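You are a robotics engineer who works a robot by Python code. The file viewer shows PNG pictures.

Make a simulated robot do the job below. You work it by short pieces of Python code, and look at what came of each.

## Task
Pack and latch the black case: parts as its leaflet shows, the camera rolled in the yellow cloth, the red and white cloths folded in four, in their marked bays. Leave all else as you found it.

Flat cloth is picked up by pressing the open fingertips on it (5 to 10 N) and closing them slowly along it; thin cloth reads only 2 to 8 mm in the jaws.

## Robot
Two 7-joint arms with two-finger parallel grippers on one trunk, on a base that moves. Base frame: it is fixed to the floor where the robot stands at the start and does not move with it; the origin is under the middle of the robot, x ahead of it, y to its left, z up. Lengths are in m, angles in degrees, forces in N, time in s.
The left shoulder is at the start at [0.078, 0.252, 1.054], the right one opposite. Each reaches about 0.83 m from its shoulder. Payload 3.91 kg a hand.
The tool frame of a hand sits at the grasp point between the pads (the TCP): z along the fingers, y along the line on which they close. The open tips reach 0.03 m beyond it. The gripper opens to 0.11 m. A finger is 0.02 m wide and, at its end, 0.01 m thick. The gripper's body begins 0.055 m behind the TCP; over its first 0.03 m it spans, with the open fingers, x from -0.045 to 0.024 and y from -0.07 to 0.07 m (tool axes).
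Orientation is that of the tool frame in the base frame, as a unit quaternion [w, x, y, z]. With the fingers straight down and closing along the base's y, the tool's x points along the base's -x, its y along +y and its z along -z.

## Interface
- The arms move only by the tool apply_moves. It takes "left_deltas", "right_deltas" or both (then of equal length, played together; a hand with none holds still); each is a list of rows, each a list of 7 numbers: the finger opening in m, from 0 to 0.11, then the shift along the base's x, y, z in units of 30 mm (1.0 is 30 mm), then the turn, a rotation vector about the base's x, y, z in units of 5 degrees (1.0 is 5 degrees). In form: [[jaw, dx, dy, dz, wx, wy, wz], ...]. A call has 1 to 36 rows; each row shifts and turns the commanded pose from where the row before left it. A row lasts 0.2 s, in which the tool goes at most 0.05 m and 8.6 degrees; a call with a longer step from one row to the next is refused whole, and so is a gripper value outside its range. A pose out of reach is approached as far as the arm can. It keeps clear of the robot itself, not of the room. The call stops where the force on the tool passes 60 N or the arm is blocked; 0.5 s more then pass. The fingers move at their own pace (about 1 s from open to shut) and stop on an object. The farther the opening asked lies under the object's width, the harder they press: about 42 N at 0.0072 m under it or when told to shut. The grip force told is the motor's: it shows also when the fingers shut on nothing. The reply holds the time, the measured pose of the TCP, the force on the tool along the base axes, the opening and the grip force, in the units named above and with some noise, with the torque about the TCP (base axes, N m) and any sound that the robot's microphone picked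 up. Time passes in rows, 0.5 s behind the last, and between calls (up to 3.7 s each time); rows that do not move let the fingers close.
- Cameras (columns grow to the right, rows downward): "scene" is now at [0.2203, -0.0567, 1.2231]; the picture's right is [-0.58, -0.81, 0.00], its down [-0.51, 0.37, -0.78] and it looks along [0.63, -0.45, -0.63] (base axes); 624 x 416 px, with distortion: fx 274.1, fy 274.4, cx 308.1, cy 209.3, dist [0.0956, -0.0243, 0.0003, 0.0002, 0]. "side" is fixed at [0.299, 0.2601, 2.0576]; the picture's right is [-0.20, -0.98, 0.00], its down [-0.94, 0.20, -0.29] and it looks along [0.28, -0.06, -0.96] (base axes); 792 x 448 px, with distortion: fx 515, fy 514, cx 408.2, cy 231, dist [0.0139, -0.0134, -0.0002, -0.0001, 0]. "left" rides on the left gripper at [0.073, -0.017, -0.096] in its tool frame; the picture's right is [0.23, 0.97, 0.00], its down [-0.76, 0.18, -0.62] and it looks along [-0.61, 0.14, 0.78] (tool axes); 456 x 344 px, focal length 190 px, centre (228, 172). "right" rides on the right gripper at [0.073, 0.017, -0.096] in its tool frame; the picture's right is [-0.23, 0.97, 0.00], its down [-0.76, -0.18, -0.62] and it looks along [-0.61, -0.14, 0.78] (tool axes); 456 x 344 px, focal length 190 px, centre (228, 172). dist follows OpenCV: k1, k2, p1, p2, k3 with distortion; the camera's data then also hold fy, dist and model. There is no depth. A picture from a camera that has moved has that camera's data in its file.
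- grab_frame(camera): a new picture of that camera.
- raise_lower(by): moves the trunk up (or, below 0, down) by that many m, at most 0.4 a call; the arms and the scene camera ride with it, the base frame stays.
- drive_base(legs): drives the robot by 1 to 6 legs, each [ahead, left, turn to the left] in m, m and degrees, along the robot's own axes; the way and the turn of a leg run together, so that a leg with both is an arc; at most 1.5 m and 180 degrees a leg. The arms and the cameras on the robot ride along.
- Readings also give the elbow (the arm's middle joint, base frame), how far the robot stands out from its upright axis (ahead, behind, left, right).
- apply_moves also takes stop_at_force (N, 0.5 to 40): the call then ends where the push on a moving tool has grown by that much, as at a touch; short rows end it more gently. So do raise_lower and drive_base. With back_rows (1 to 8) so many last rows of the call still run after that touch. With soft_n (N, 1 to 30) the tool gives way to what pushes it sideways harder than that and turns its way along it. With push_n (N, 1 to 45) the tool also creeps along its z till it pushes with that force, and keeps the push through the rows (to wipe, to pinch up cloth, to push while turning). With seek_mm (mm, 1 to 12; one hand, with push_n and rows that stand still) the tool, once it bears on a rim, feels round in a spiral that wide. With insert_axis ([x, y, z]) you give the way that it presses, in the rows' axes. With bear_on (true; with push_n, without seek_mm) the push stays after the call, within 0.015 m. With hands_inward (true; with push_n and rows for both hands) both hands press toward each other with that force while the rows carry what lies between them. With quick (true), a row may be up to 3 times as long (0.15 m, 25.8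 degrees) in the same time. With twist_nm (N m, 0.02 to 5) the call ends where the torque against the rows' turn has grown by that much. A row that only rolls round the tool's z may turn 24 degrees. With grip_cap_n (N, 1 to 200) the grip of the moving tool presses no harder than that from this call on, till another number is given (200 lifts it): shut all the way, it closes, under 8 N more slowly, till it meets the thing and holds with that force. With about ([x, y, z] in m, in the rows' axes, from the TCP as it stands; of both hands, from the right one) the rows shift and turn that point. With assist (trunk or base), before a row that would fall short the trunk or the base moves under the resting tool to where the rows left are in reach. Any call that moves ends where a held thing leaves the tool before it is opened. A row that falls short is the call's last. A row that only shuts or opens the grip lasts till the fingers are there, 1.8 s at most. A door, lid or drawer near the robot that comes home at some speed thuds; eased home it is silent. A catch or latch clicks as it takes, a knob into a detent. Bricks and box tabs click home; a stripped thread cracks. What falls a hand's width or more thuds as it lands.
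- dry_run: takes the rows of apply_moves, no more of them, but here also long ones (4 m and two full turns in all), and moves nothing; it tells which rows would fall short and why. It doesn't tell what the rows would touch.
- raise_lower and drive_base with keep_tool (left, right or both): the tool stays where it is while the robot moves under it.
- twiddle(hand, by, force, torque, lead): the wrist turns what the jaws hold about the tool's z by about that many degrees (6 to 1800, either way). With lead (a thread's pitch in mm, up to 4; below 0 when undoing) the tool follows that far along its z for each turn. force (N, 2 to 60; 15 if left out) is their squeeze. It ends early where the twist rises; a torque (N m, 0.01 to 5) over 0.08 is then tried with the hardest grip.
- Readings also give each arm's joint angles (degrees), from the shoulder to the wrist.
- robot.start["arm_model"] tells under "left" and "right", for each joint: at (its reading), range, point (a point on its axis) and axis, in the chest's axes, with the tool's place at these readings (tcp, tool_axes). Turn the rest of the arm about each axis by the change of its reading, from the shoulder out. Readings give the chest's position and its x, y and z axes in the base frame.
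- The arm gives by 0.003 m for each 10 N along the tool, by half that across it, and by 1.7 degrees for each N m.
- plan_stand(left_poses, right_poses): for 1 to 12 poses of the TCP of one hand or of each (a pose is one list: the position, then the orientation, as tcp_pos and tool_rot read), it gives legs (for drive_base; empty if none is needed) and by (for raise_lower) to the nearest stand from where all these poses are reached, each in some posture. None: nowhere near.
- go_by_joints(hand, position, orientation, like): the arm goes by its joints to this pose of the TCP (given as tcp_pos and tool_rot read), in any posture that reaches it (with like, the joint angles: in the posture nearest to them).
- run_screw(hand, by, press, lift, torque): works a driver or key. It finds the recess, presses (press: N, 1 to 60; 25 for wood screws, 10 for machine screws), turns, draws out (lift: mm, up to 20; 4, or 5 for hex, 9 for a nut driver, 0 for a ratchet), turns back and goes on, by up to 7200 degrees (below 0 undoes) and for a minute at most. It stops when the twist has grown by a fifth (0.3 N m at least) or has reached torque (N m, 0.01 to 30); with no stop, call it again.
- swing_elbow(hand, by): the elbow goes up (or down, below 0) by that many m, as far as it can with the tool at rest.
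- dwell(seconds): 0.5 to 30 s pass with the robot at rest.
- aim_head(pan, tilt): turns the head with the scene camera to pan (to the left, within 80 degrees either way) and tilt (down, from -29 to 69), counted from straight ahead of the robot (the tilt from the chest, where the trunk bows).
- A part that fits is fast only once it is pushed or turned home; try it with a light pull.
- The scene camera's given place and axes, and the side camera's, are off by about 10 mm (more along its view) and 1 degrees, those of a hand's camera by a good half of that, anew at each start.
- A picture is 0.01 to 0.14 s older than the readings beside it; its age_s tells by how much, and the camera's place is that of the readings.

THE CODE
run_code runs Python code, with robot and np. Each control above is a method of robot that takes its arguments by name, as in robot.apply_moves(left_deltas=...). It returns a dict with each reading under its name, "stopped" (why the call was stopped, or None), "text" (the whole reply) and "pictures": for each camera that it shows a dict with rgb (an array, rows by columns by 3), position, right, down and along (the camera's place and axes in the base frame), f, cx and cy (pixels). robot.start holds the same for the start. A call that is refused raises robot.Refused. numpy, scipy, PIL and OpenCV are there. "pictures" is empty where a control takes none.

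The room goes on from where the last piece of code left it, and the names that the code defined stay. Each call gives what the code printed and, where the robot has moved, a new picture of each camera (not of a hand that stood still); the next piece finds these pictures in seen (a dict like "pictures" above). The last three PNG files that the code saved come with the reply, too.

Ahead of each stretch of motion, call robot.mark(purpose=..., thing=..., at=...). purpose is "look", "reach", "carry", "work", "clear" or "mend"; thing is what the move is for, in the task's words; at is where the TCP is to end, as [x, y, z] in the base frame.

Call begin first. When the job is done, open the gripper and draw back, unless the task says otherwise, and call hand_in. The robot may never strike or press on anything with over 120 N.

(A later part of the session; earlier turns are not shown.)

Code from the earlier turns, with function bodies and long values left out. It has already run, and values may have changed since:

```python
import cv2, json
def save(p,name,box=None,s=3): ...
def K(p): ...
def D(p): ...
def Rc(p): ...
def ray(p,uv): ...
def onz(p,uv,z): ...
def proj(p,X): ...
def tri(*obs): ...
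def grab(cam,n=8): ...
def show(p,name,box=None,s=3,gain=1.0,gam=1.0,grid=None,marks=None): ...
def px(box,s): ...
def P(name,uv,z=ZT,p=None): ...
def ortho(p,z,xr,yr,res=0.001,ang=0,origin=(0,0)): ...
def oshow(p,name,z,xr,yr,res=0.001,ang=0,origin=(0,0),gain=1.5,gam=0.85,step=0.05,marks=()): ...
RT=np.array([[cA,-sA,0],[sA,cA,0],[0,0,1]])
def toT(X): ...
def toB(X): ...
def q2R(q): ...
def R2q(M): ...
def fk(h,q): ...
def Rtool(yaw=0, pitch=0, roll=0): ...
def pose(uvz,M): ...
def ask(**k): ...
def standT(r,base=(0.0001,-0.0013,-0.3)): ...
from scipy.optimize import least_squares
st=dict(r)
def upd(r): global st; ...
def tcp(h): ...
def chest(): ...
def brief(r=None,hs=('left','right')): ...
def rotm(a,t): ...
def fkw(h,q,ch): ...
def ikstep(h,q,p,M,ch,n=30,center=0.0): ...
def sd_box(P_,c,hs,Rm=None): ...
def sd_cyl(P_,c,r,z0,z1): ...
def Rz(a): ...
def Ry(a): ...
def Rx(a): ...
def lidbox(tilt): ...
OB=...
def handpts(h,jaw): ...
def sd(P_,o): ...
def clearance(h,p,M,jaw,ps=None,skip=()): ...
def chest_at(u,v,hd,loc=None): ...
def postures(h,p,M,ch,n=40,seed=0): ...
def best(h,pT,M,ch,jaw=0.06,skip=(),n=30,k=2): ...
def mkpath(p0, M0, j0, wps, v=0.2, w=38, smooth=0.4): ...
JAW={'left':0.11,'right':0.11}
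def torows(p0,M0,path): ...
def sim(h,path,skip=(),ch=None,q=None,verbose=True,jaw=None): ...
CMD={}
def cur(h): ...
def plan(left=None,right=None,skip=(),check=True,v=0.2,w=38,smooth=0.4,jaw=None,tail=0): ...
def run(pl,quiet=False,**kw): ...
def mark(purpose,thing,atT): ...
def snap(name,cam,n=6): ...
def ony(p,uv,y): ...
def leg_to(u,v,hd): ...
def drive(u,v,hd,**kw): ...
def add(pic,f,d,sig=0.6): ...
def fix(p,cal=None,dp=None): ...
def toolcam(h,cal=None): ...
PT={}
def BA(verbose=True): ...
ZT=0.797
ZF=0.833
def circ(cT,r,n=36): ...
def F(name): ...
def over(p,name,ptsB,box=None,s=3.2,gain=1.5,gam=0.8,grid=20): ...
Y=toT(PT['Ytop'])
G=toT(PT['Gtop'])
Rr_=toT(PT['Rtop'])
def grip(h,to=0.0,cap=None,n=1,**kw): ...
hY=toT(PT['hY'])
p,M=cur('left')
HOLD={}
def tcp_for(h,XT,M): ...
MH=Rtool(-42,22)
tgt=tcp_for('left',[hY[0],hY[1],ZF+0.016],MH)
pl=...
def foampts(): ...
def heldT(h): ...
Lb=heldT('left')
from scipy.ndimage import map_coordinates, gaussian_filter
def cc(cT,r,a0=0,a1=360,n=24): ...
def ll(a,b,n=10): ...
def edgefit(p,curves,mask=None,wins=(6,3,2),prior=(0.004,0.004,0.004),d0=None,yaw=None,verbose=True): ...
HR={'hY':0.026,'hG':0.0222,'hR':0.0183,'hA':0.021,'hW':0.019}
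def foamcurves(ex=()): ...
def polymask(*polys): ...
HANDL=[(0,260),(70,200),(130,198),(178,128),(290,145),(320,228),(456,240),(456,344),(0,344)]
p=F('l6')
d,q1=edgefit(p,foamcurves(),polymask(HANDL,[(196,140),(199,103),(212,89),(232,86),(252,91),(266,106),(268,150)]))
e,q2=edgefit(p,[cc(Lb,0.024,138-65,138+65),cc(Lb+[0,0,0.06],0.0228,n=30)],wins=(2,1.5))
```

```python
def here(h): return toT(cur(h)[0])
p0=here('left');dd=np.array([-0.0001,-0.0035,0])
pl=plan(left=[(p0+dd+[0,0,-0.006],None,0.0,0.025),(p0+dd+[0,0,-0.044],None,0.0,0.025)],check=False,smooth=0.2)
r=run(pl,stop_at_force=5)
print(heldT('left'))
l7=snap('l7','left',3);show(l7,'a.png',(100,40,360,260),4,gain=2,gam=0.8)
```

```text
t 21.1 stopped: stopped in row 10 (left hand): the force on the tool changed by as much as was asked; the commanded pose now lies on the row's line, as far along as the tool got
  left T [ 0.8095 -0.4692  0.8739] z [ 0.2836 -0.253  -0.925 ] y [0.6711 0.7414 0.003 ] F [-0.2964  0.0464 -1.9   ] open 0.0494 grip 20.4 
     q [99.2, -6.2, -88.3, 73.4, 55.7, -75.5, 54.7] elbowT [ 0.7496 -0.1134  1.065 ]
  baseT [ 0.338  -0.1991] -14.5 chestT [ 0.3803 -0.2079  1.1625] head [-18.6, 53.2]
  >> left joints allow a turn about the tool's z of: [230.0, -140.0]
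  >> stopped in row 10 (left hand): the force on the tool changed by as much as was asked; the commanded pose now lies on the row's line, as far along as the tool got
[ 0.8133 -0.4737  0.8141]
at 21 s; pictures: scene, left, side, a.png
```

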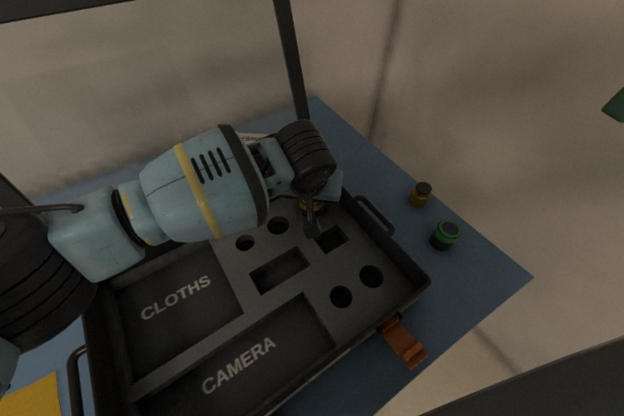

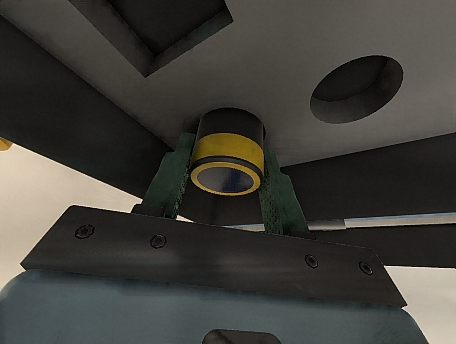

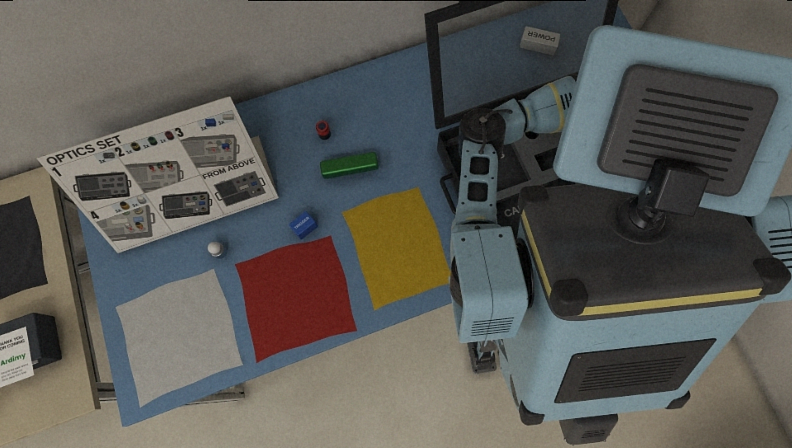

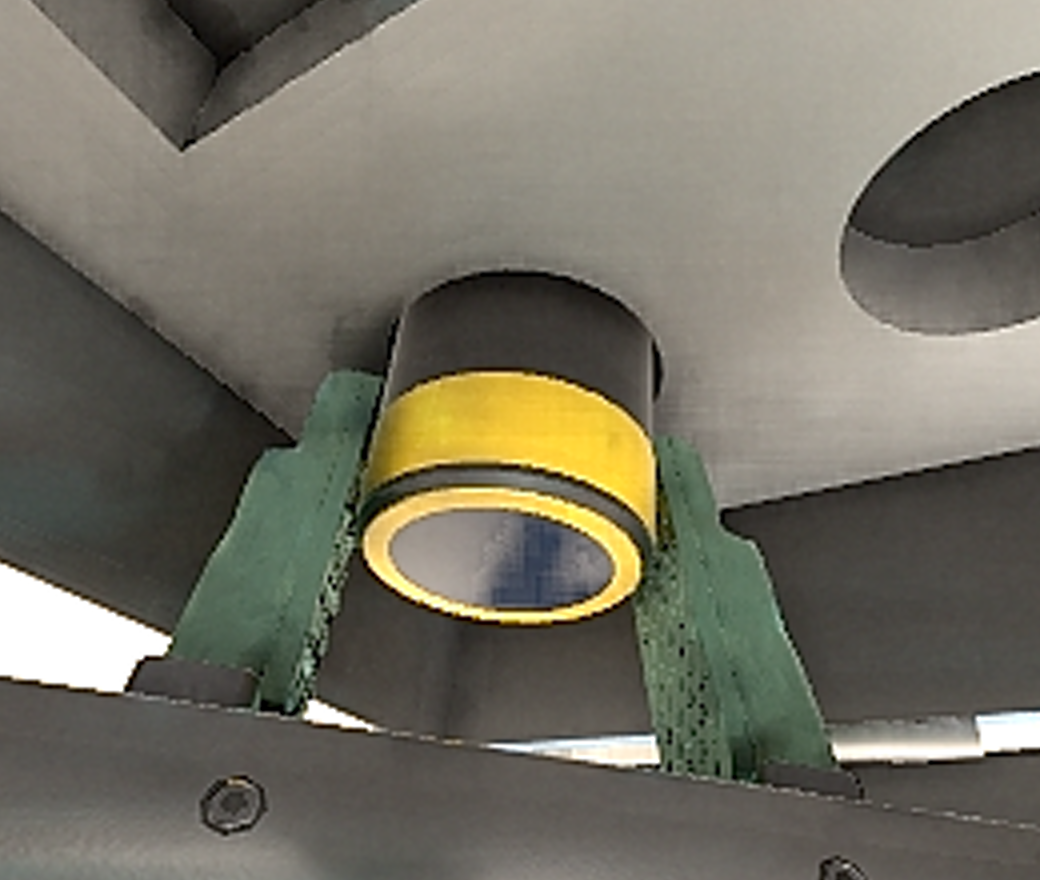

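```python
mark('clear','yellow lens',here('left')+[0,0,0.07])
grip('left',0.062)
OB['Yin']=('c',hY[:2],0.025,0.81,0.873)
def grasp_at(c,zaxis,ztip,M):
    zd=RT.T@M[:,2];return np.array([c[0],c[1],zaxis])-(0.03-(zaxis-ztip)/-zd[2])*zd,zd
MR=Rtool(-30,22);gR,zR=grasp_at(Rr_,0.8365,0.8295,MR)
MG=Rtool(0,10);gG,zG=grasp_at(G,0.841,0.829,MG)
p0=here('left');zd=RT.T@cur('left')[1][:,2];print(gR,gG)
pl=plan(left=[(p0+[-0.003,0.003,0.045],None,0.062,0.12),([0.785,-0.36,0.955],None,0.062),([0.78,-0.06,0.955],None,0.062),([0.9,0.13,0.945],MR,0.062),(gR-0.06*zR,MR,0.062),(gR,MR,0.062,0.1)],
        right=[(gG-0.1*zG,MG,0.07,0.12),(gG,MG,0.07,0.08)],skip=('R','G'))
```

```text
t 21.7 stopped: None
  left T [ 0.8093 -0.4693  0.8742] z [ 0.2836 -0.253  -0.925 ] y [0.6711 0.7414 0.003 ] F [ 0.0155  0.0988 -0.1   ] open 0.0614 grip 0.0 
     q [99.2, -6.3, -88.3, 73.4, 55.7, -75.4, 54.7] elbowT [ 0.7496 -0.1134  1.065 ]
  baseT [ 0.3379 -0.199 ] -14.5 chestT [ 0.3801 -0.2078  1.1626] head [-18.6, 53.2]
  >> left joints allow a turn about the tool's z of: [230.0, -140.0]
[1.0194 0.1951 0.8573] [ 0.6159 -0.6537  0.8585]
left rows 27 ikerr 0.0000 margin 4 q [ 93.  71. -81.  74.  92. -55. -15.] elbow [0.66 0.29 1.11] 
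   clear [(0.003, 'Yin', 'finger', 0), (0.013, 'wR', 'finger', 0), (0.016, 'foam', 'finger', 0), (0.024, 'hR', 'finger', 0), (0.025, 'wB', 'finger', 1)]
right rows 27 ikerr 0.0000 margin 10 q [-20. 112.  15. 128.  74. -47.  43.] elbow [ 0.37 -0.78  1.23] 
   clear [(0.031, 'table', 'finger', 17), (0.056, 'hR', 'finger', 16), (0.058, 'wR', 'hand', 17), (0.061, 'wF', 'hand', 17), (0.071, 'wR', 'finger', 14)]
dry: every row is in reach
at 22 s; pictures: scene, left, side
```

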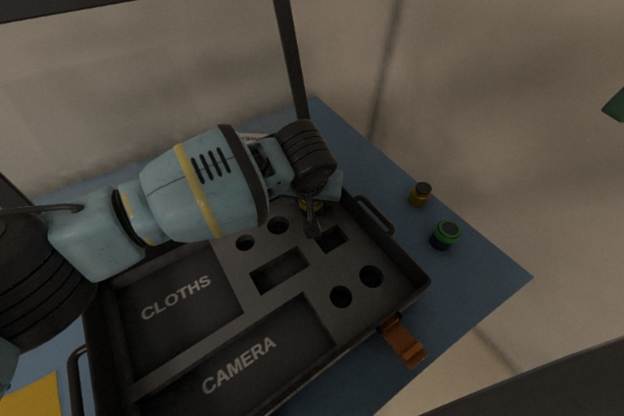

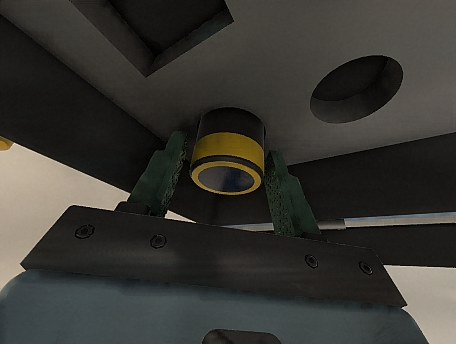

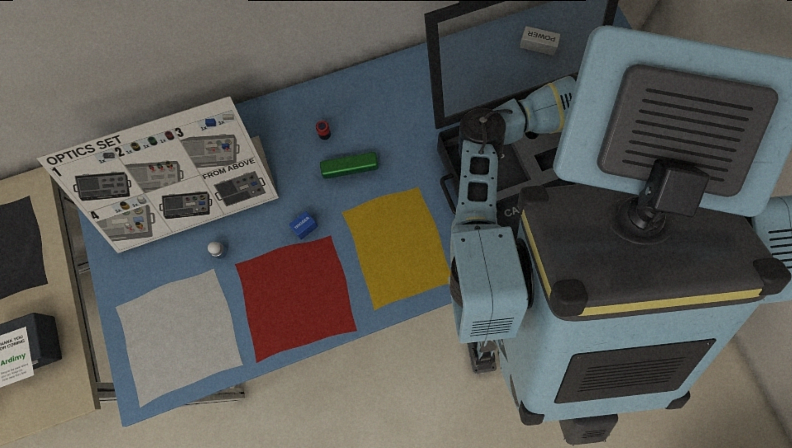

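```python
mark('reach','red lens and green lens',gR)
r=run(pl)
l8=snap('l8','left');r4=snap('r4','right');sc6=snap('sc6','scene')
over(F('l8'),'a.png',np.vstack([circ(Rr_,0.015),circ([Rr_[0],Rr_[1],ZT],0.016)]),(130,60,330,230),6,grid=10)
over(F('r4'),'b.png',np.vstack([circ(G,0.019),circ([G[0],G[1],ZT],0.02)]),(130,60,330,230),6,gain=2.2,grid=10)
show(sc6,'c.png',(200,100,500,330),5,gain=2.5,gam=0.8)
```

```text
t 27.6 stopped: None
  left T [1.0197 0.1951 0.8568] z [ 0.319  -0.1828 -0.93  ] y [ 0.4967  0.8679 -0.0002] F [ 0.0155  0.0988 -0.2   ] open 0.0614 grip 0.1 
     q [90.8, 70.2, -78.0, 73.4, 90.7, -56.3, -14.4] elbowT [0.6652 0.2916 1.1029]
  right T [ 0.6159 -0.6539  0.8579] z [ 0.176   0.0022 -0.9844] y [0.0004 1.     0.0023] F [0.2131 0.0679 0.    ] open 0.0701 grip 0.1 
     q [-20.9, 112.0, 14.9, 127.7, 73.8, -46.9, 42.3] elbowT [ 0.3667 -0.781   1.2259]
  baseT [ 0.3379 -0.1991] -14.5 chestT [ 0.38   -0.2081  1.1634] head [-18.6, 53.2]
  >> left joints allow a turn about the tool's z of: [150.0, -180.0]
  >> right joints allow a turn about the tool's z of: [130.0, -240.0]
at 28 s; pictures: scene, right, left, side, a.png, b.png, c.png
```

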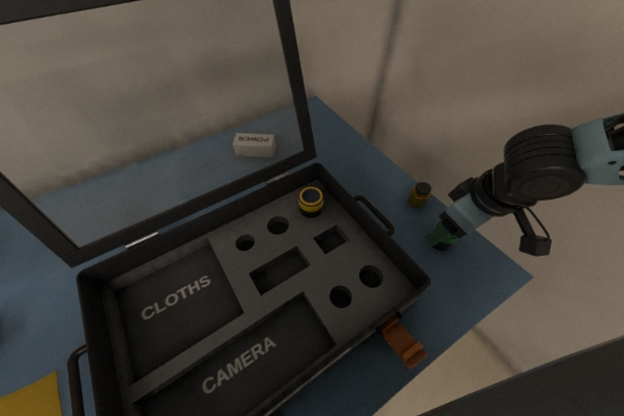

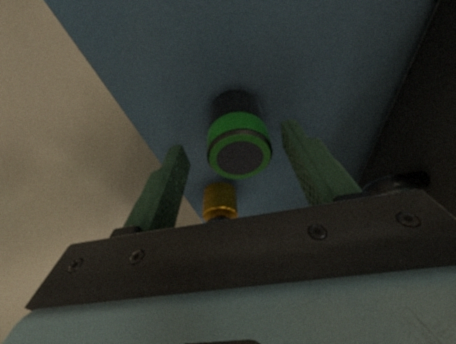

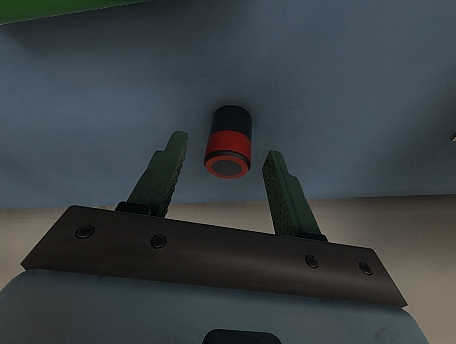

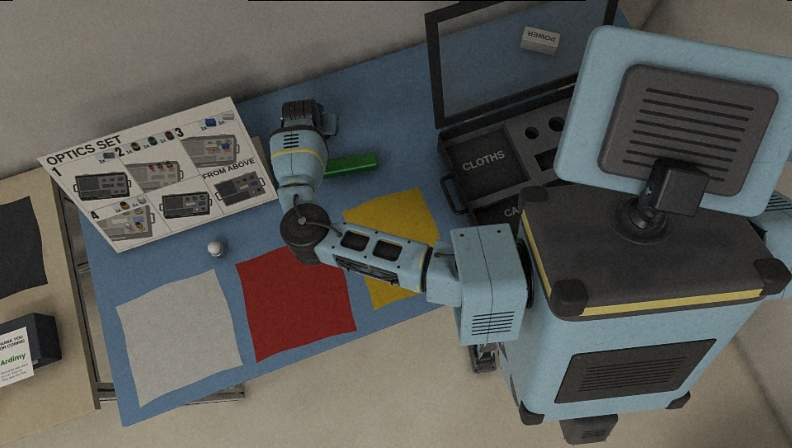

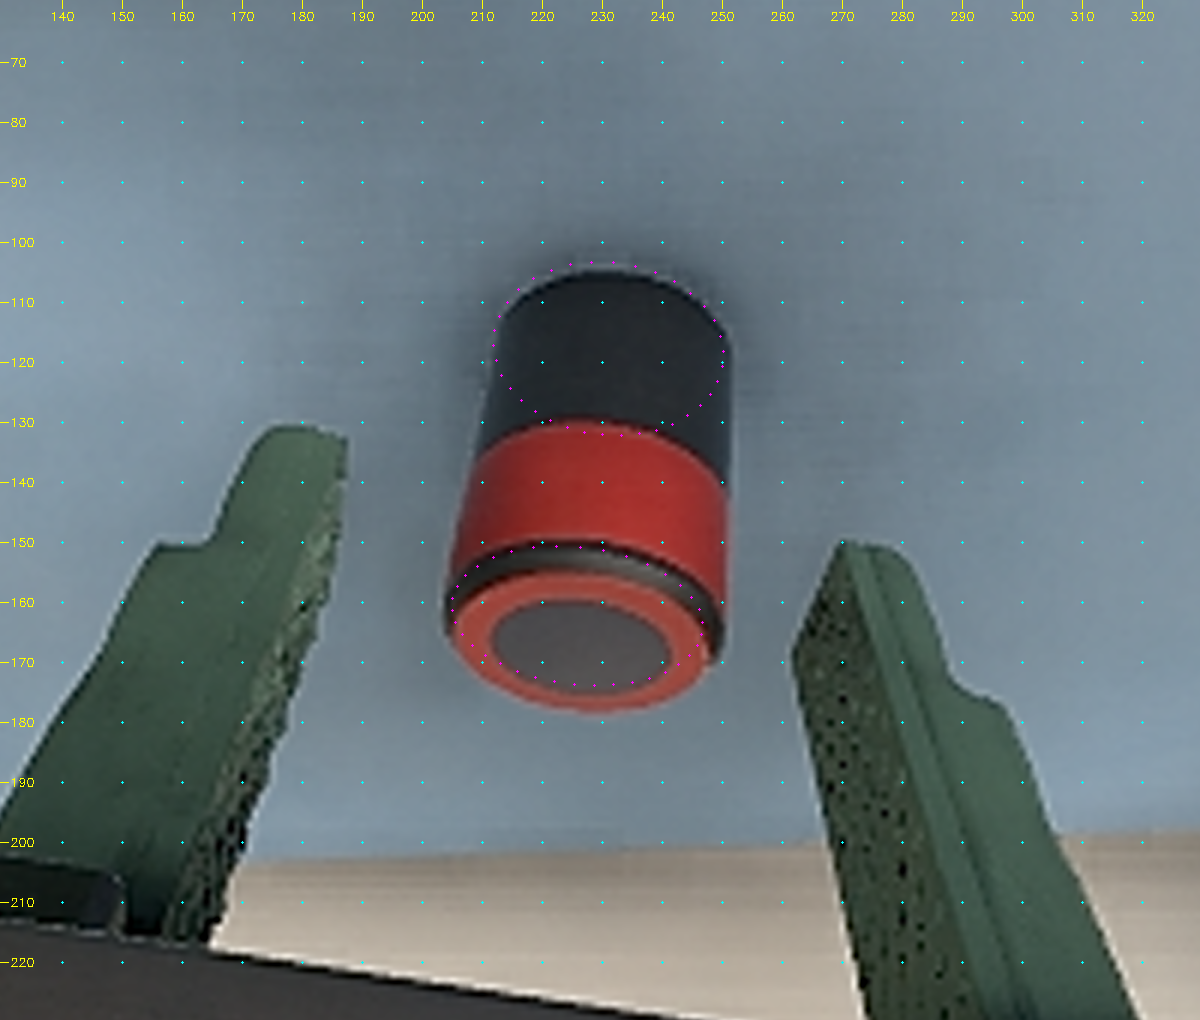

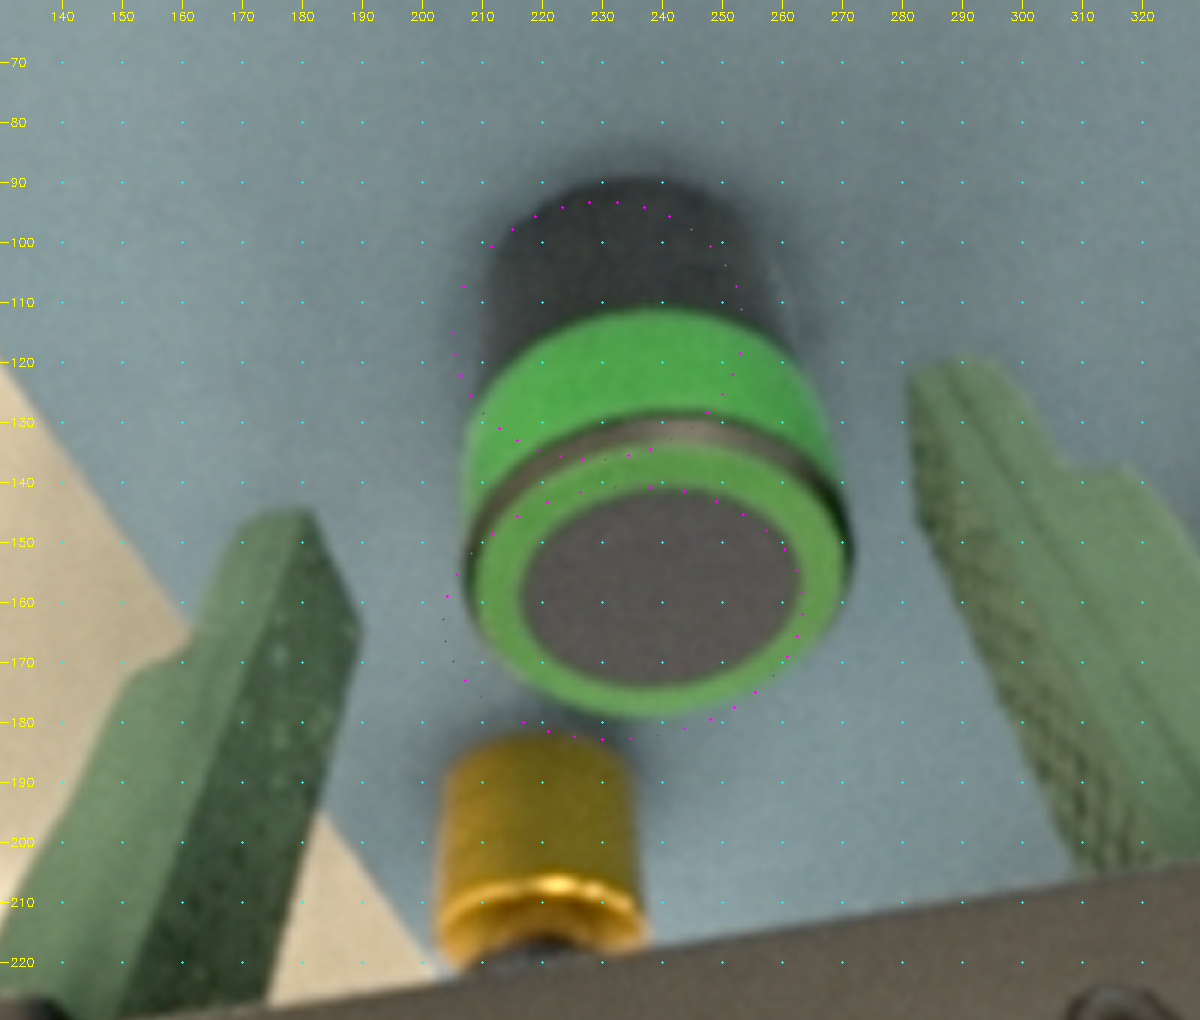

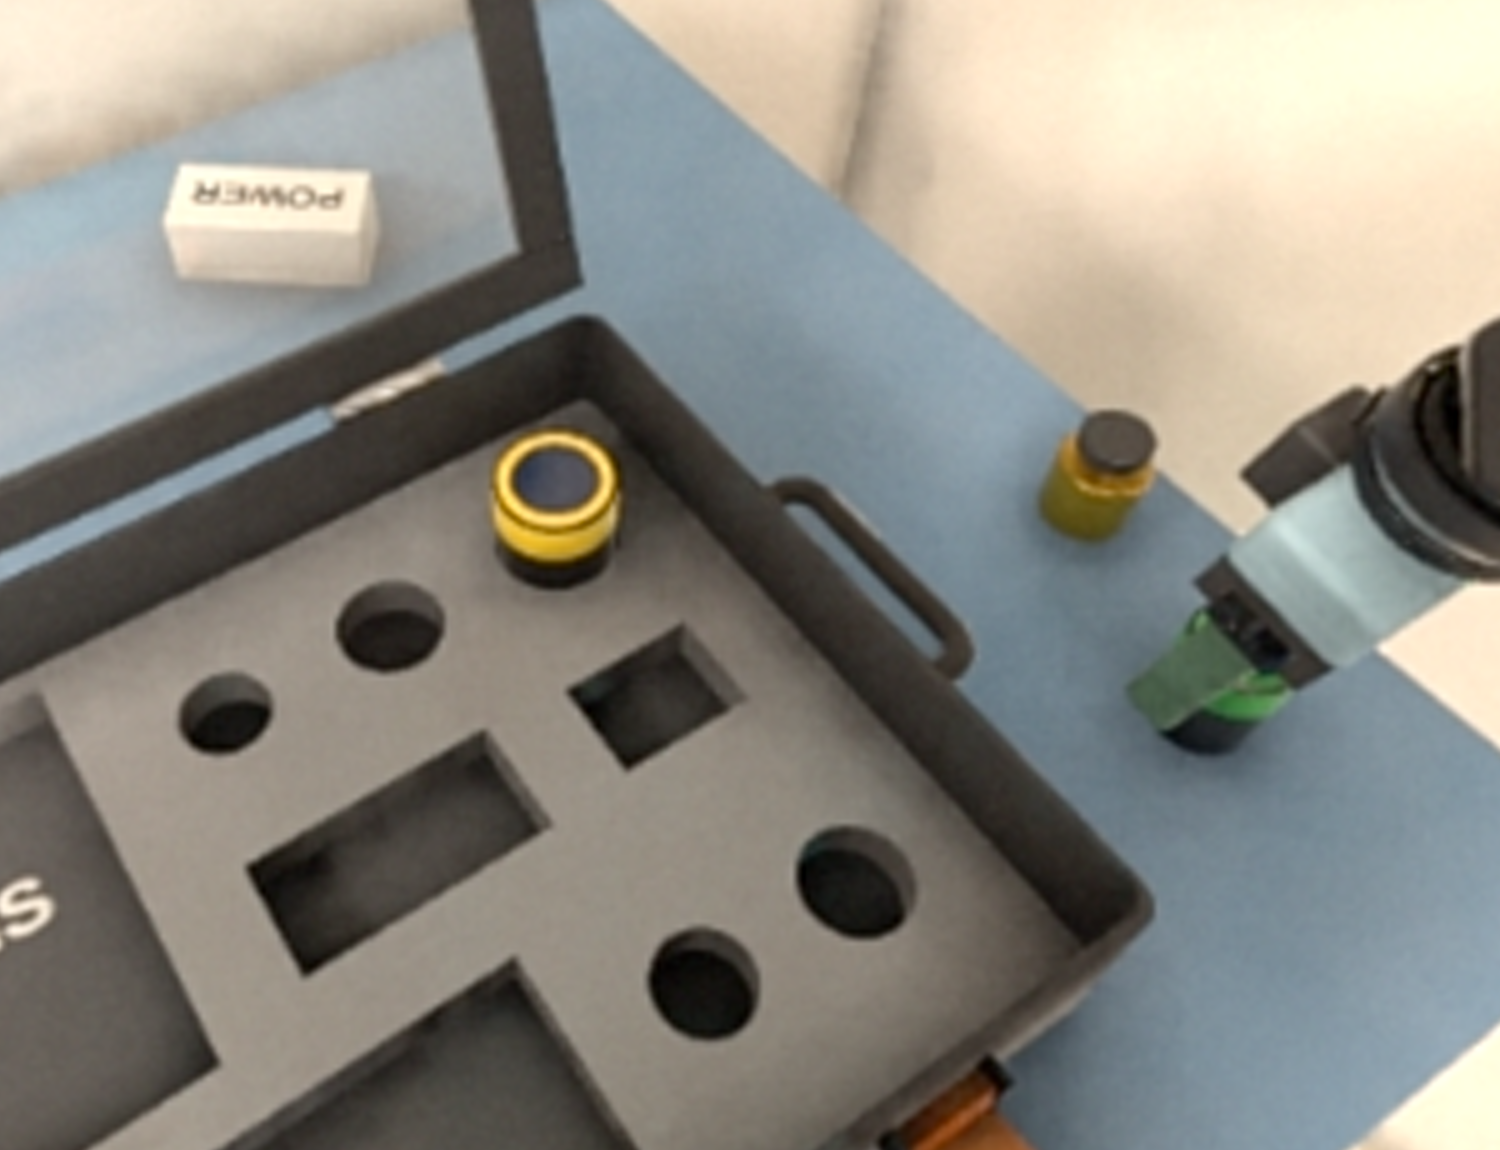

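```python
def facing(p,cT):
    d=toT(p['position'])-np.array(cT);return np.degrees(np.arctan2(d[1],d[0]))
def fitlens(p,b,rb,rt,hh,d0=None,wins=(3,2,1.5),prior=(0.004,0.004,0.002)):
    a=facing(p,b);return edgefit(p,[cc(b,rb,a-70,a+70),cc(np.array(b)+[0,0,hh],rt,n=30)],wins=wins,d0=d0,prior=prior)
bR=np.array([Rr_[0],Rr_[1],ZT]);bG=np.array([G[0],G[1],ZT])
eR,q=fitlens(F('l8'),bR,0.0162,0.015,0.047,d0=[0,0,0.001]);over(F('l8'),'a.png',q,(180,90,280,190),8,grid=10)
eG,q=fitlens(F('r4'),bG,0.0202,0.019,0.0555,d0=[-0.004,0.004,0]);over(F('r4'),'b.png',q,(180,80,290,190),8,gain=2.2,grid=10)
for h,c in(('left',bR+eR[:3]),('right',bG+eG[:3])):
    p,M=tcp(h);print(h,M.T@(toB(c+[0,0,0.04])-p))
```

```text
edgefit d(mm) [0.9 0.5 0.7] yaw 0.0 n 54 med err 0.23 sd [ 0.3  0.2  0.3 10. ]
edgefit d(mm) [-0.8  4.5 -3. ] yaw 0.0 n 45 med err 0.29 sd [ 0.3  0.2  0.4 10. ]
left [-0.0011  0.0007  0.021 ]
right [0.0019 0.0046 0.024 ]
at 28 s; pictures: a.png, b.png
```

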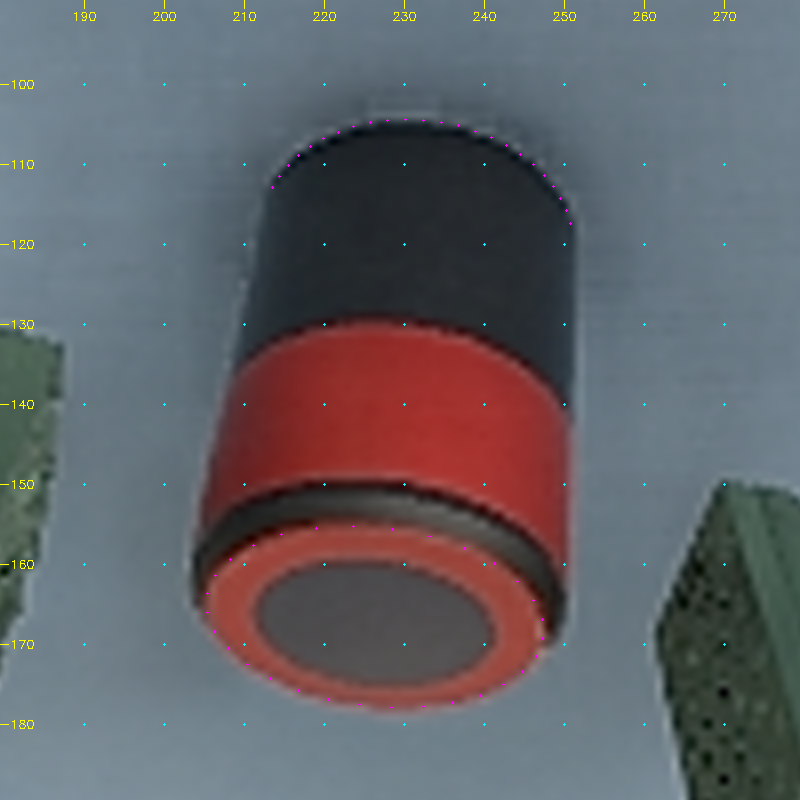

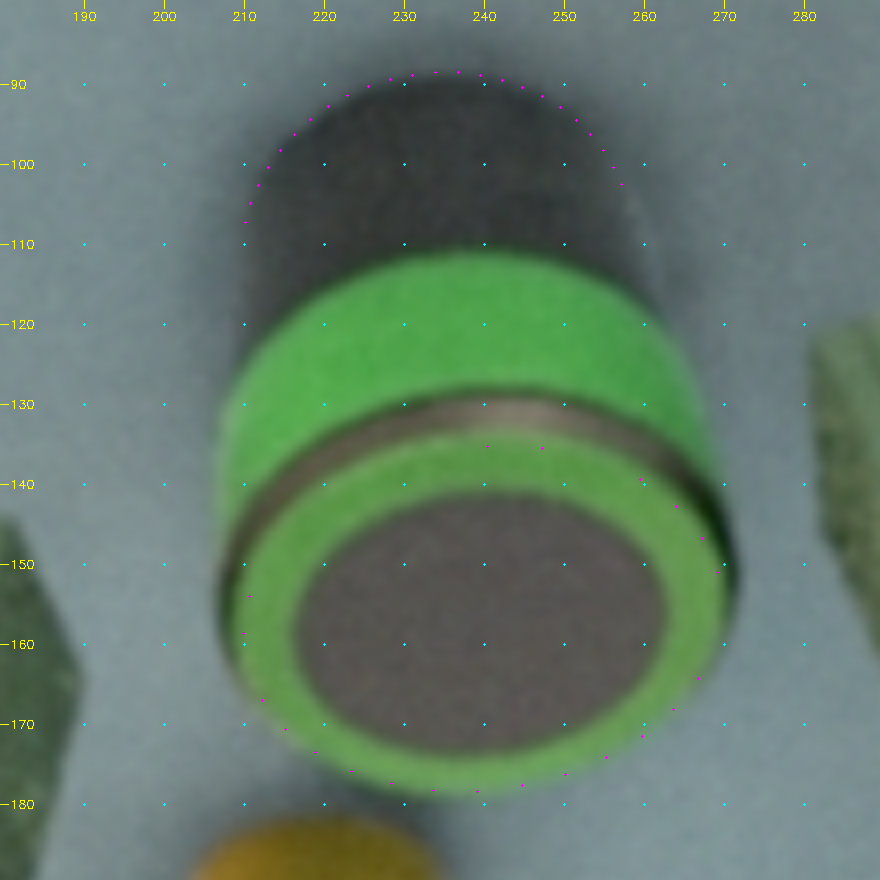

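```python
def row(jaw,dT=(0,0,0),rvT=(0,0,0)): return [jaw]+[float(x) for x in toB(dT)/0.03]+[float(x) for x in toB(rvT)/5]
def act(**kw):
    r=upd(robot.apply_moves(**kw));hs=[h for h in('left','right') if h+'_deltas' in kw]
    for h in hs:JAW[h]=kw[h+'_deltas'][-1][0];CMD.pop(h,None)
    brief(r,hs);return r
r=act(left_deltas=[row(0.055,(0.0004,0.0006,0)),row(0)],right_deltas=[row(0.064,(-0.002,0.0045,-0.002)),row(0)],grip_cap_n=20)
l9=snap('l9','left');r5=snap('r5','right')
eR,q=fitlens(F('l9'),bR,0.0162,0.015,0.047,d0=eR[:3]);over(F('l9'),'a.png',q,(180,90,280,190),6,grid=10)
eG,q=fitlens(F('r5'),bG,0.0202,0.0195,0.0545,d0=[-0.002,0.0045,-0.002]);over(F('r5'),'b.png',q,(180,80,290,190),6,gain=2.2,grid=10)
for h,c in(('left',bR+eR[:3]),('right',bG+eG[:3])):
    p,M=tcp(h);HOLD[h]=M.T@(toB(c)-p);print(h,HOLD[h])
OB.pop('R');OB.pop('G')
hG=toT(PT['hG']);hR=toT(PT['hR'])
MGh=Rtool(0,10);tG=tcp_for('right',[hG[0],hG[1],ZF+0.015],MGh)
pl=plan(right=[(here('right')+[0,0,0.06],None,0),([0.66,-0.60,0.965],MGh,0),(tG+[-0.01,-0.02,0.05],MGh,0),(tG,MGh,0,0.1)],
        left=[(here('left')+[0,0,0.06],None,0),([0.9,0.11,0.955],MR,0),([0.80,0.02,0.96],Rtool(-35,22),0)],jaw=0.045)
```

```text
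t 29.5 stopped: None
  left T [1.0199 0.1959 0.8566] z [ 0.319  -0.1828 -0.93  ] y [ 0.4967  0.8679 -0.0002] F [-0.1297 -0.1821 -0.2   ] open 0.033 grip 20.4 
     q [90.8, 70.2, -77.9, 73.2, 90.8, -56.3, -14.6] elbowT [0.6652 0.2916 1.1029]
  right T [ 0.6134 -0.6492  0.8562] z [ 0.1741  0.0024 -0.9847] y [0.0003 1.     0.0025] F [ 0.1976 -0.0309  0.2   ] open 0.0413 grip 20.2 
     q [-21.5, 112.2, 15.1, 128.5, 72.6, -46.9, 43.9] elbowT [ 0.3685 -0.7814  1.225 ]
  baseT [ 0.338  -0.1991] -14.5 chestT [ 0.3801 -0.208   1.1633] head [-18.6, 53.2]
  >> left joints allow a turn about the tool's z of: [150.0, -180.0]
  >> right joints allow a turn about the tool's z of: [130.0, -240.0]
edgefit d(mm) [1.1 0.7 1. ] yaw 0.0 n 54 med err 0.24 sd [ 0.3  0.2  0.3 10. ]
edgefit d(mm) [-1.1  4.2 -2.2] yaw 0.0 n 54 med err 0.25 sd [ 0.2  0.1  0.3 10. ]
left [0.0132 0.0002 0.0578]
right [ 0.0063 -0.0004  0.0613]
left rows 15 ikerr 0.0000 margin 5 q [ 95.  85. -74. 139.  74. -71.  36.] elbow [0.6  0.34 1.14] 
   clear [(0.038, 'table', 'finger', 0), (0.068, 'cam', 'hand', 0), (0.072, 'cam', 'finger', 4), (0.072, 'hL', 'finger', 10), (0.075, 'leaf', 'fore', 0)]
right rows 15 ikerr 0.1994 margin 2 q [-64. 145.  80. 112.  77. -73.  66.] elbow [ 0.57 -0.69  1.15] 
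   clear [(0.025, 'Yin', 'finger', 13), (0.037, 'table', 'finger', 0), (0.046, 'foam', 'finger', 14), (0.048, 'wR', 'finger', 7), (0.049, 'wB', 'finger', 14)]
dry: right hand would fall short: row 11, 12, 13, 14, 15 (row 11: joint 2 at its end (1 is at the shoulder); short by 0.015 m and 0.0 degrees; another posture of the arm reaches the last pose; with assist the robot looks for a place from which the rows are in reach)
at 30 s; pictures: scene, right, left, side, a.png, b.png
```

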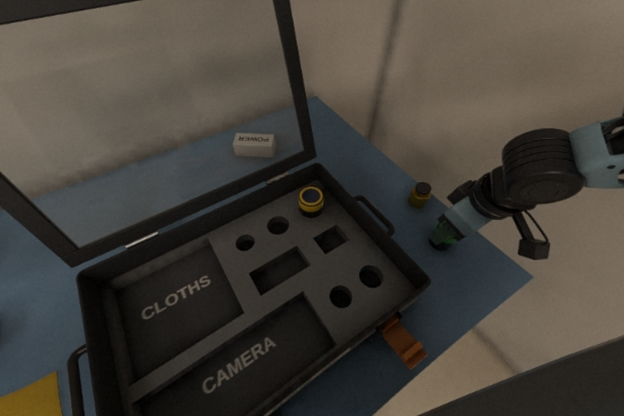

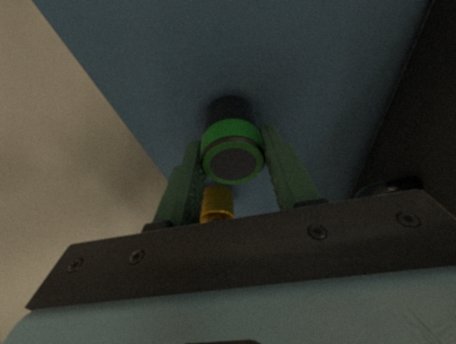

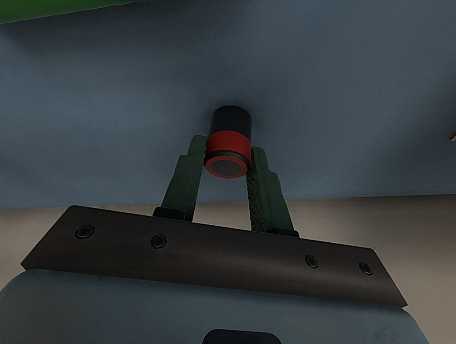

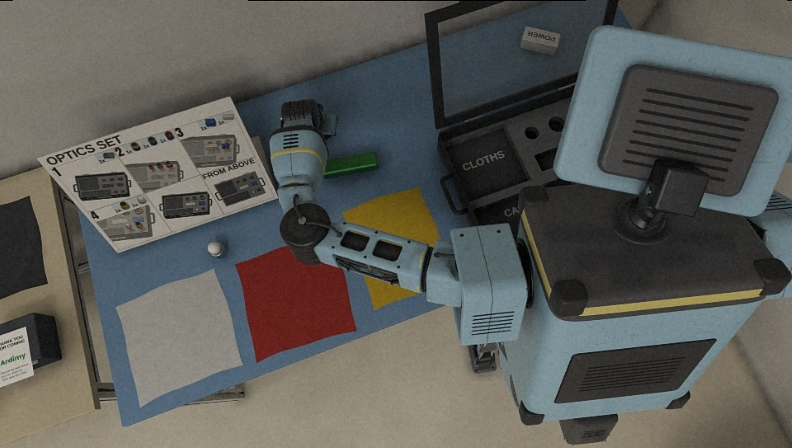

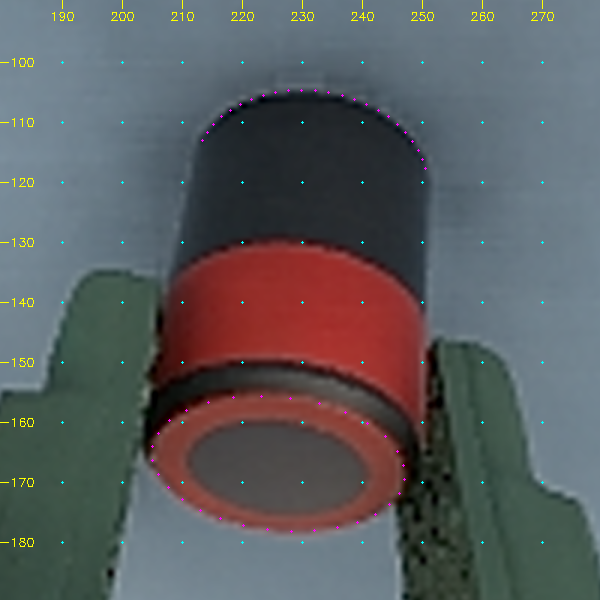

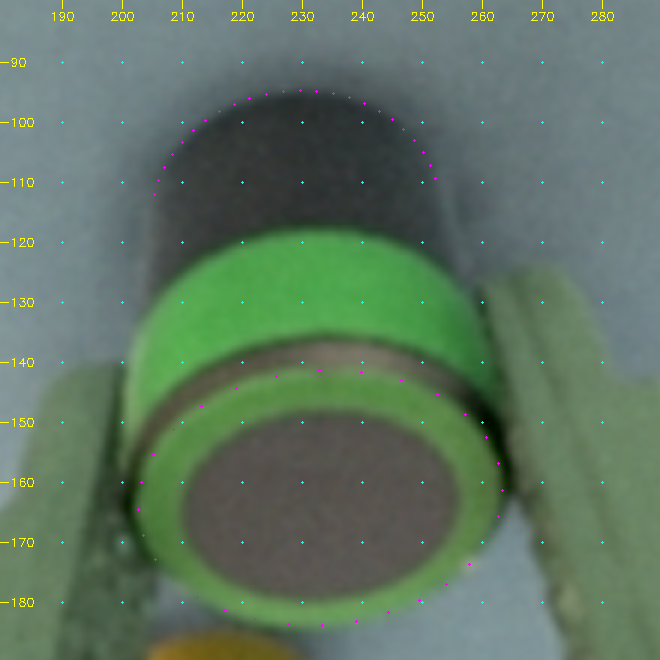

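```python
def jsim(h,q0,q1,ch=None,jaw=0.045,skip=(),n=14):
    ch=ch or chest()
    for s in np.linspace(0,1,n):
        q=np.array(q0)*(1-s)+np.array(q1)*s;p,M,ps,_=fkw(h,q,ch)
        print('%.2f'%s,toT(p).round(3),'z',(RT.T@M[:,2]).round(2),'el',toT(ps[3]).round(2),clearance(h,p,M,jaw,ps,skip)[:2])
pUp=here('right')+[0,0,0.11]
q0,e,ps=ikstep('right',st['right_joint angles'],toB(pUp),cur('right')[1],chest());print(q0,e)
for yaw in(0,20):
  Mx=Rtool(yaw,10);tt=tcp_for('right',[hG[0]-0.02,hG[1]-0.02,ZF+0.08],Mx);print(tt)
  res=best('right',tt,Mx,chest(),jaw=0.045,n=30,k=5)
  c=[x for x in res if x[1][4]>0];c.sort(key=lambda x:np.abs(x[1]-q0).sum()-3*min(x[4],15));print(c[0][1]);jsim('right',q0,c[0][1],n=9)
```

```text
[  5.1804 107.4678  11.3598 132.5056  90.5005 -63.6514  33.7076] 0.00023904892139838267
[ 0.7898 -0.4093  0.9744]
    [112.  30. -85. 108.  80. -89.  63.] [ 0.59 -0.67  1.14] [(0.072, 'Yin', 'finger'), (0.09, 'lid', 'finger'), (0.094, 'wB', 'finger')] margin 26
    [112.  30. -86. 108.  80. -89.  63.] [ 0.59 -0.67  1.14] [(0.072, 'Yin', 'finger'), (0.09, 'lid', 'finger'), (0.094, 'wB', 'finger')] margin 26
    [119.  30. -94. 108.  84. -82.  64.] [ 0.59 -0.67  1.18] [(0.072, 'Yin', 'finger'), (0.09, 'lid', 'finger'), (0.094, 'wB', 'finger')] margin 33
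    [ 145.   22. -125.  108.  -78.   57. -118.] [ 0.58 -0.63  1.3 ] [(0.072, 'Yin', 'finger'), (0.09, 'lid', 'finger'), (0.094, 'wB', 'finger')] margin 22
    [ 105.   29.  -77.  108. -105.   96. -119.] [ 0.59 -0.66  1.11] [(0.072, 'Yin', 'finger'), (0.09, 'lid', 'finger'), (0.094, 'wB', 'finger')] margin 19
[104.  29. -76. 108.  75. -97.  61.]
0.00 [ 0.613 -0.649  0.966] z [ 0.17  0.   -0.98] el [ 0.31 -0.78  1.24] [(0.1, 'hR', 'finger'), (0.101, 'wR', 'finger')]
0.12 [ 0.61  -0.674  0.955] z [ 0.21  0.05 -0.98] el [ 0.28 -0.78  1.2 ] [(0.109, 'hR', 'finger'), (0.112, 'A', 'finger')]
0.25 [ 0.617 -0.675  0.936] z [ 0.23  0.12 -0.97] el [ 0.28 -0.79  1.14] [(0.094, 'A', 'finger'), (0.096, 'hR', 'finger')]
0.38 [ 0.639 -0.653  0.917] z [ 0.23  0.21 -0.95] el [ 0.3  -0.78  1.09] [(0.061, 'hR', 'finger'), (0.067, 'A', 'finger')]
0.50 [ 0.671 -0.613  0.907] z [ 0.21  0.28 -0.94] el [ 0.34 -0.77  1.05] [(0.026, 'hR', 'finger'), (0.043, 'wR', 'finger')]
0.62 [ 0.708 -0.562  0.909] z [ 0.17  0.31 -0.93] el [ 0.4  -0.76  1.03] [(0.005, 'wR', 'finger'), (0.009, 'hR', 'finger')]
0.75 [ 0.741 -0.506  0.923] z [ 0.14  0.28 -0.95] el [ 0.47 -0.73  1.03] [(0.001, 'wR', 'finger'), (0.023, 'hR', 'finger')]
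0.88 [ 0.767 -0.454  0.945] z [ 0.12  0.18 -0.98] el [ 0.54 -0.7   1.06] [(0.041, 'Yin', 'finger'), (0.051, 'wR', 'finger')]
1.00 [ 0.787 -0.411  0.972] z [ 0.16 -0.01 -0.99] el [ 0.59 -0.66  1.1 ] [(0.07, 'Yin', 'finger'), (0.092, 'lid', 'finger')]
[ 0.79   -0.4108  0.9744]
    [ 131.   30. -109.  108.  -86.   68. -138.] [ 0.58 -0.67  1.23] [(0.072, 'Yin', 'finger'), (0.081, 'lid', 'finger'), (0.087, 'wB', 'finger')] margin 34
    [111.  31. -83. 108.  81. -88.  41.] [ 0.58 -0.68  1.13] [(0.072, 'Yin', 'finger'), (0.081, 'lid', 'finger'), (0.087, 'wB', 'finger')] margin 27
    [113.  32. -87. 108.  83. -85.  41.] [ 0.58 -0.68  1.15] [(0.072, 'Yin', 'finger'), (0.081, 'lid', 'finger'), (0.087, 'wB', 'finger')] margin 30
    [118.  32. -93. 108.  86. -81.  42.] [ 0.58 -0.68  1.17] [(0.072, 'Yin', 'finger'), (0.081, 'lid', 'finger'), (0.087, 'wB', 'finger')] margin 34
    [ 116.   32.  -90.  108.  -96.   83. -138.] [ 0.58 -0.68  1.16] [(0.072, 'Yin', 'finger'), (0.081, 'lid', 'finger'), (0.087, 'wB', 'finger')] margin 32
[101.  30. -72. 108.  75. -97.  39.]
0.00 [ 0.613 -0.649  0.966] z [ 0.17  0.   -0.98] el [ 0.31 -0.78  1.24] [(0.1, 'hR', 'finger'), (0.101, 'wR', 'finger')]
0.12 [ 0.61  -0.674  0.956] z [ 0.21  0.04 -0.98] el [ 0.28 -0.78  1.2 ] [(0.109, 'hR', 'finger'), (0.112, 'A', 'finger')]
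0.25 [ 0.618 -0.676  0.938] z [ 0.23  0.12 -0.97] el [ 0.28 -0.79  1.14] [(0.094, 'A', 'finger'), (0.097, 'hR', 'finger')]
0.38 [ 0.638 -0.657  0.92 ] z [ 0.23  0.2  -0.95] el [ 0.3  -0.78  1.09] [(0.065, 'A', 'finger'), (0.066, 'hR', 'finger')]
0.50 [ 0.67  -0.619  0.909] z [ 0.22  0.28 -0.94] el [ 0.34 -0.77  1.05] [(0.029, 'hR', 'finger'), (0.049, 'wR', 'finger')]
0.62 [ 0.707 -0.57   0.91 ] z [ 0.19  0.32 -0.93] el [ 0.4  -0.76  1.03] [(0.007, 'wR', 'finger'), (0.017, 'hR', 'finger')]
0.75 [ 0.74  -0.514  0.924] z [ 0.15  0.3  -0.94] el [ 0.46 -0.74  1.03] [(0.002, 'wR', 'finger'), (0.023, 'hR', 'finger')]
0.88 [ 0.768 -0.461  0.946] z [ 0.13  0.21 -0.97] el [ 0.53 -0.71  1.05] [(0.04, 'Yin', 'finger'), (0.046, 'wR', 'finger')]
1.00 [ 0.787 -0.414  0.973] z [ 0.16  0.05 -0.99] el [ 0.58 -0.67  1.09] [(0.07, 'Yin', 'finger'), (0.083, 'lid', 'finger')]
at 30 s; pictures: none, as the robot has not moved
```

```python
pUp=here('right')+[0,0.01,0.135]
q0,e,ps=ikstep('right',st['right_joint angles'],toB(pUp),cur('right')[1],chest());print(q0,e)
Mx=Rtool(0,10);tt=np.array([0.775,-0.42,0.99])
for seed in([119,30,-94,108,84,-82,64],[135,27,-110,108,92,-68,63]):
    q1,e,ps=ikstep('right',seed,toB(tt),Mx,chest());print(q1.round(0),e);jsim('right',q0,q1,n=9)
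```

```text
[  7.9589 108.9764  13.3483 133.5547  94.5764 -65.8913  34.4167] 5.724688819313209e-06
[121.  33. -93. 111.  86. -84.  64.] 4.332986113621563e-06
0.00 [ 0.613 -0.639  0.991] z [ 0.17  0.   -0.98] el [ 0.31 -0.77  1.26] [(0.109, 'wR', 'finger'), (0.116, 'wF', 'finger')]
0.12 [ 0.611 -0.662  0.981] z [ 0.22  0.08 -0.97] el [ 0.28 -0.78  1.21] [(0.12, 'hR', 'finger'), (0.12, 'wR', 'finger')]
0.25 [ 0.621 -0.658  0.964] z [ 0.26  0.18 -0.95] el [ 0.28 -0.79  1.15] [(0.103, 'hR', 'finger'), (0.107, 'wR', 'finger')]
0.38 [ 0.646 -0.631  0.948] z [ 0.27  0.29 -0.92] el [ 0.3  -0.79  1.1 ] [(0.073, 'hR', 'finger'), (0.078, 'wR', 'finger')]
0.50 [ 0.679 -0.587  0.942] z [ 0.25  0.37 -0.89] el [ 0.35 -0.78  1.07] [(0.046, 'wR', 'finger'), (0.048, 'hR', 'finger')]
0.62 [ 0.712 -0.533  0.947] z [ 0.21  0.4  -0.89] el [ 0.41 -0.77  1.06] [(0.026, 'wR', 'finger'), (0.043, 'hR', 'finger')]
0.75 [ 0.738 -0.481  0.958] z [ 0.16  0.36 -0.92] el [ 0.48 -0.75  1.08] [(0.043, 'wR', 'finger'), (0.065, 'hR', 'finger')]
0.88 [ 0.758 -0.44   0.973] z [ 0.14  0.22 -0.97] el [ 0.54 -0.72  1.12] [(0.069, 'Yin', 'finger'), (0.08, 'wR', 'finger')]
1.00 [ 0.775 -0.42   0.99 ] z [ 0.17 -0.   -0.98] el [ 0.58 -0.68  1.18] [(0.089, 'Yin', 'finger'), (0.106, 'wR', 'finger')]
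[ 136.   30. -111.  111.   94.  -70.   64.] 3.1158445741440837e-06
0.00 [ 0.613 -0.639  0.991] z [ 0.17  0.   -0.98] el [ 0.31 -0.77  1.26] [(0.109, 'wR', 'finger'), (0.116, 'wF', 'finger')]
0.12 [ 0.612 -0.657  0.98 ] z [ 0.24  0.11 -0.97] el [ 0.28 -0.78  1.21] [(0.115, 'wR', 'finger'), (0.117, 'hR', 'finger')]
0.25 [ 0.628 -0.645  0.963] z [ 0.29  0.24 -0.93] el [ 0.28 -0.79  1.15] [(0.095, 'hR', 'finger'), (0.097, 'wR', 'finger')]
0.38 [ 0.657 -0.606  0.951] z [ 0.31  0.38 -0.87] el [ 0.31 -0.79  1.1 ] [(0.064, 'wR', 'finger'), (0.068, 'hR', 'finger')]
0.50 [ 0.692 -0.551  0.95 ] z [ 0.27  0.48 -0.84] el [ 0.37 -0.78  1.08] [(0.035, 'wR', 'finger'), (0.045, 'hR', 'finger')]
0.62 [ 0.722 -0.49   0.958] z [ 0.21  0.51 -0.84] el [ 0.43 -0.77  1.08] [(0.039, 'wR', 'finger'), (0.061, 'hR', 'finger')]
0.75 [ 0.741 -0.439  0.968] z [ 0.14  0.44 -0.89] el [ 0.5  -0.74  1.11] [(0.069, 'Yin', 'finger'), (0.081, 'wR', 'finger')]
0.88 [ 0.756 -0.412  0.976] z [ 0.13  0.27 -0.96] el [ 0.55 -0.71  1.17] [(0.076, 'Yin', 'finger'), (0.105, 'wR', 'finger')]
1.00 [ 0.775 -0.42   0.99 ] z [ 0.17 -0.   -0.98] el [ 0.57 -0.67  1.25] [(0.089, 'Yin', 'finger'), (0.106, 'wR', 'finger')]
at 30 s; pictures: none, as the robot has not moved
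```

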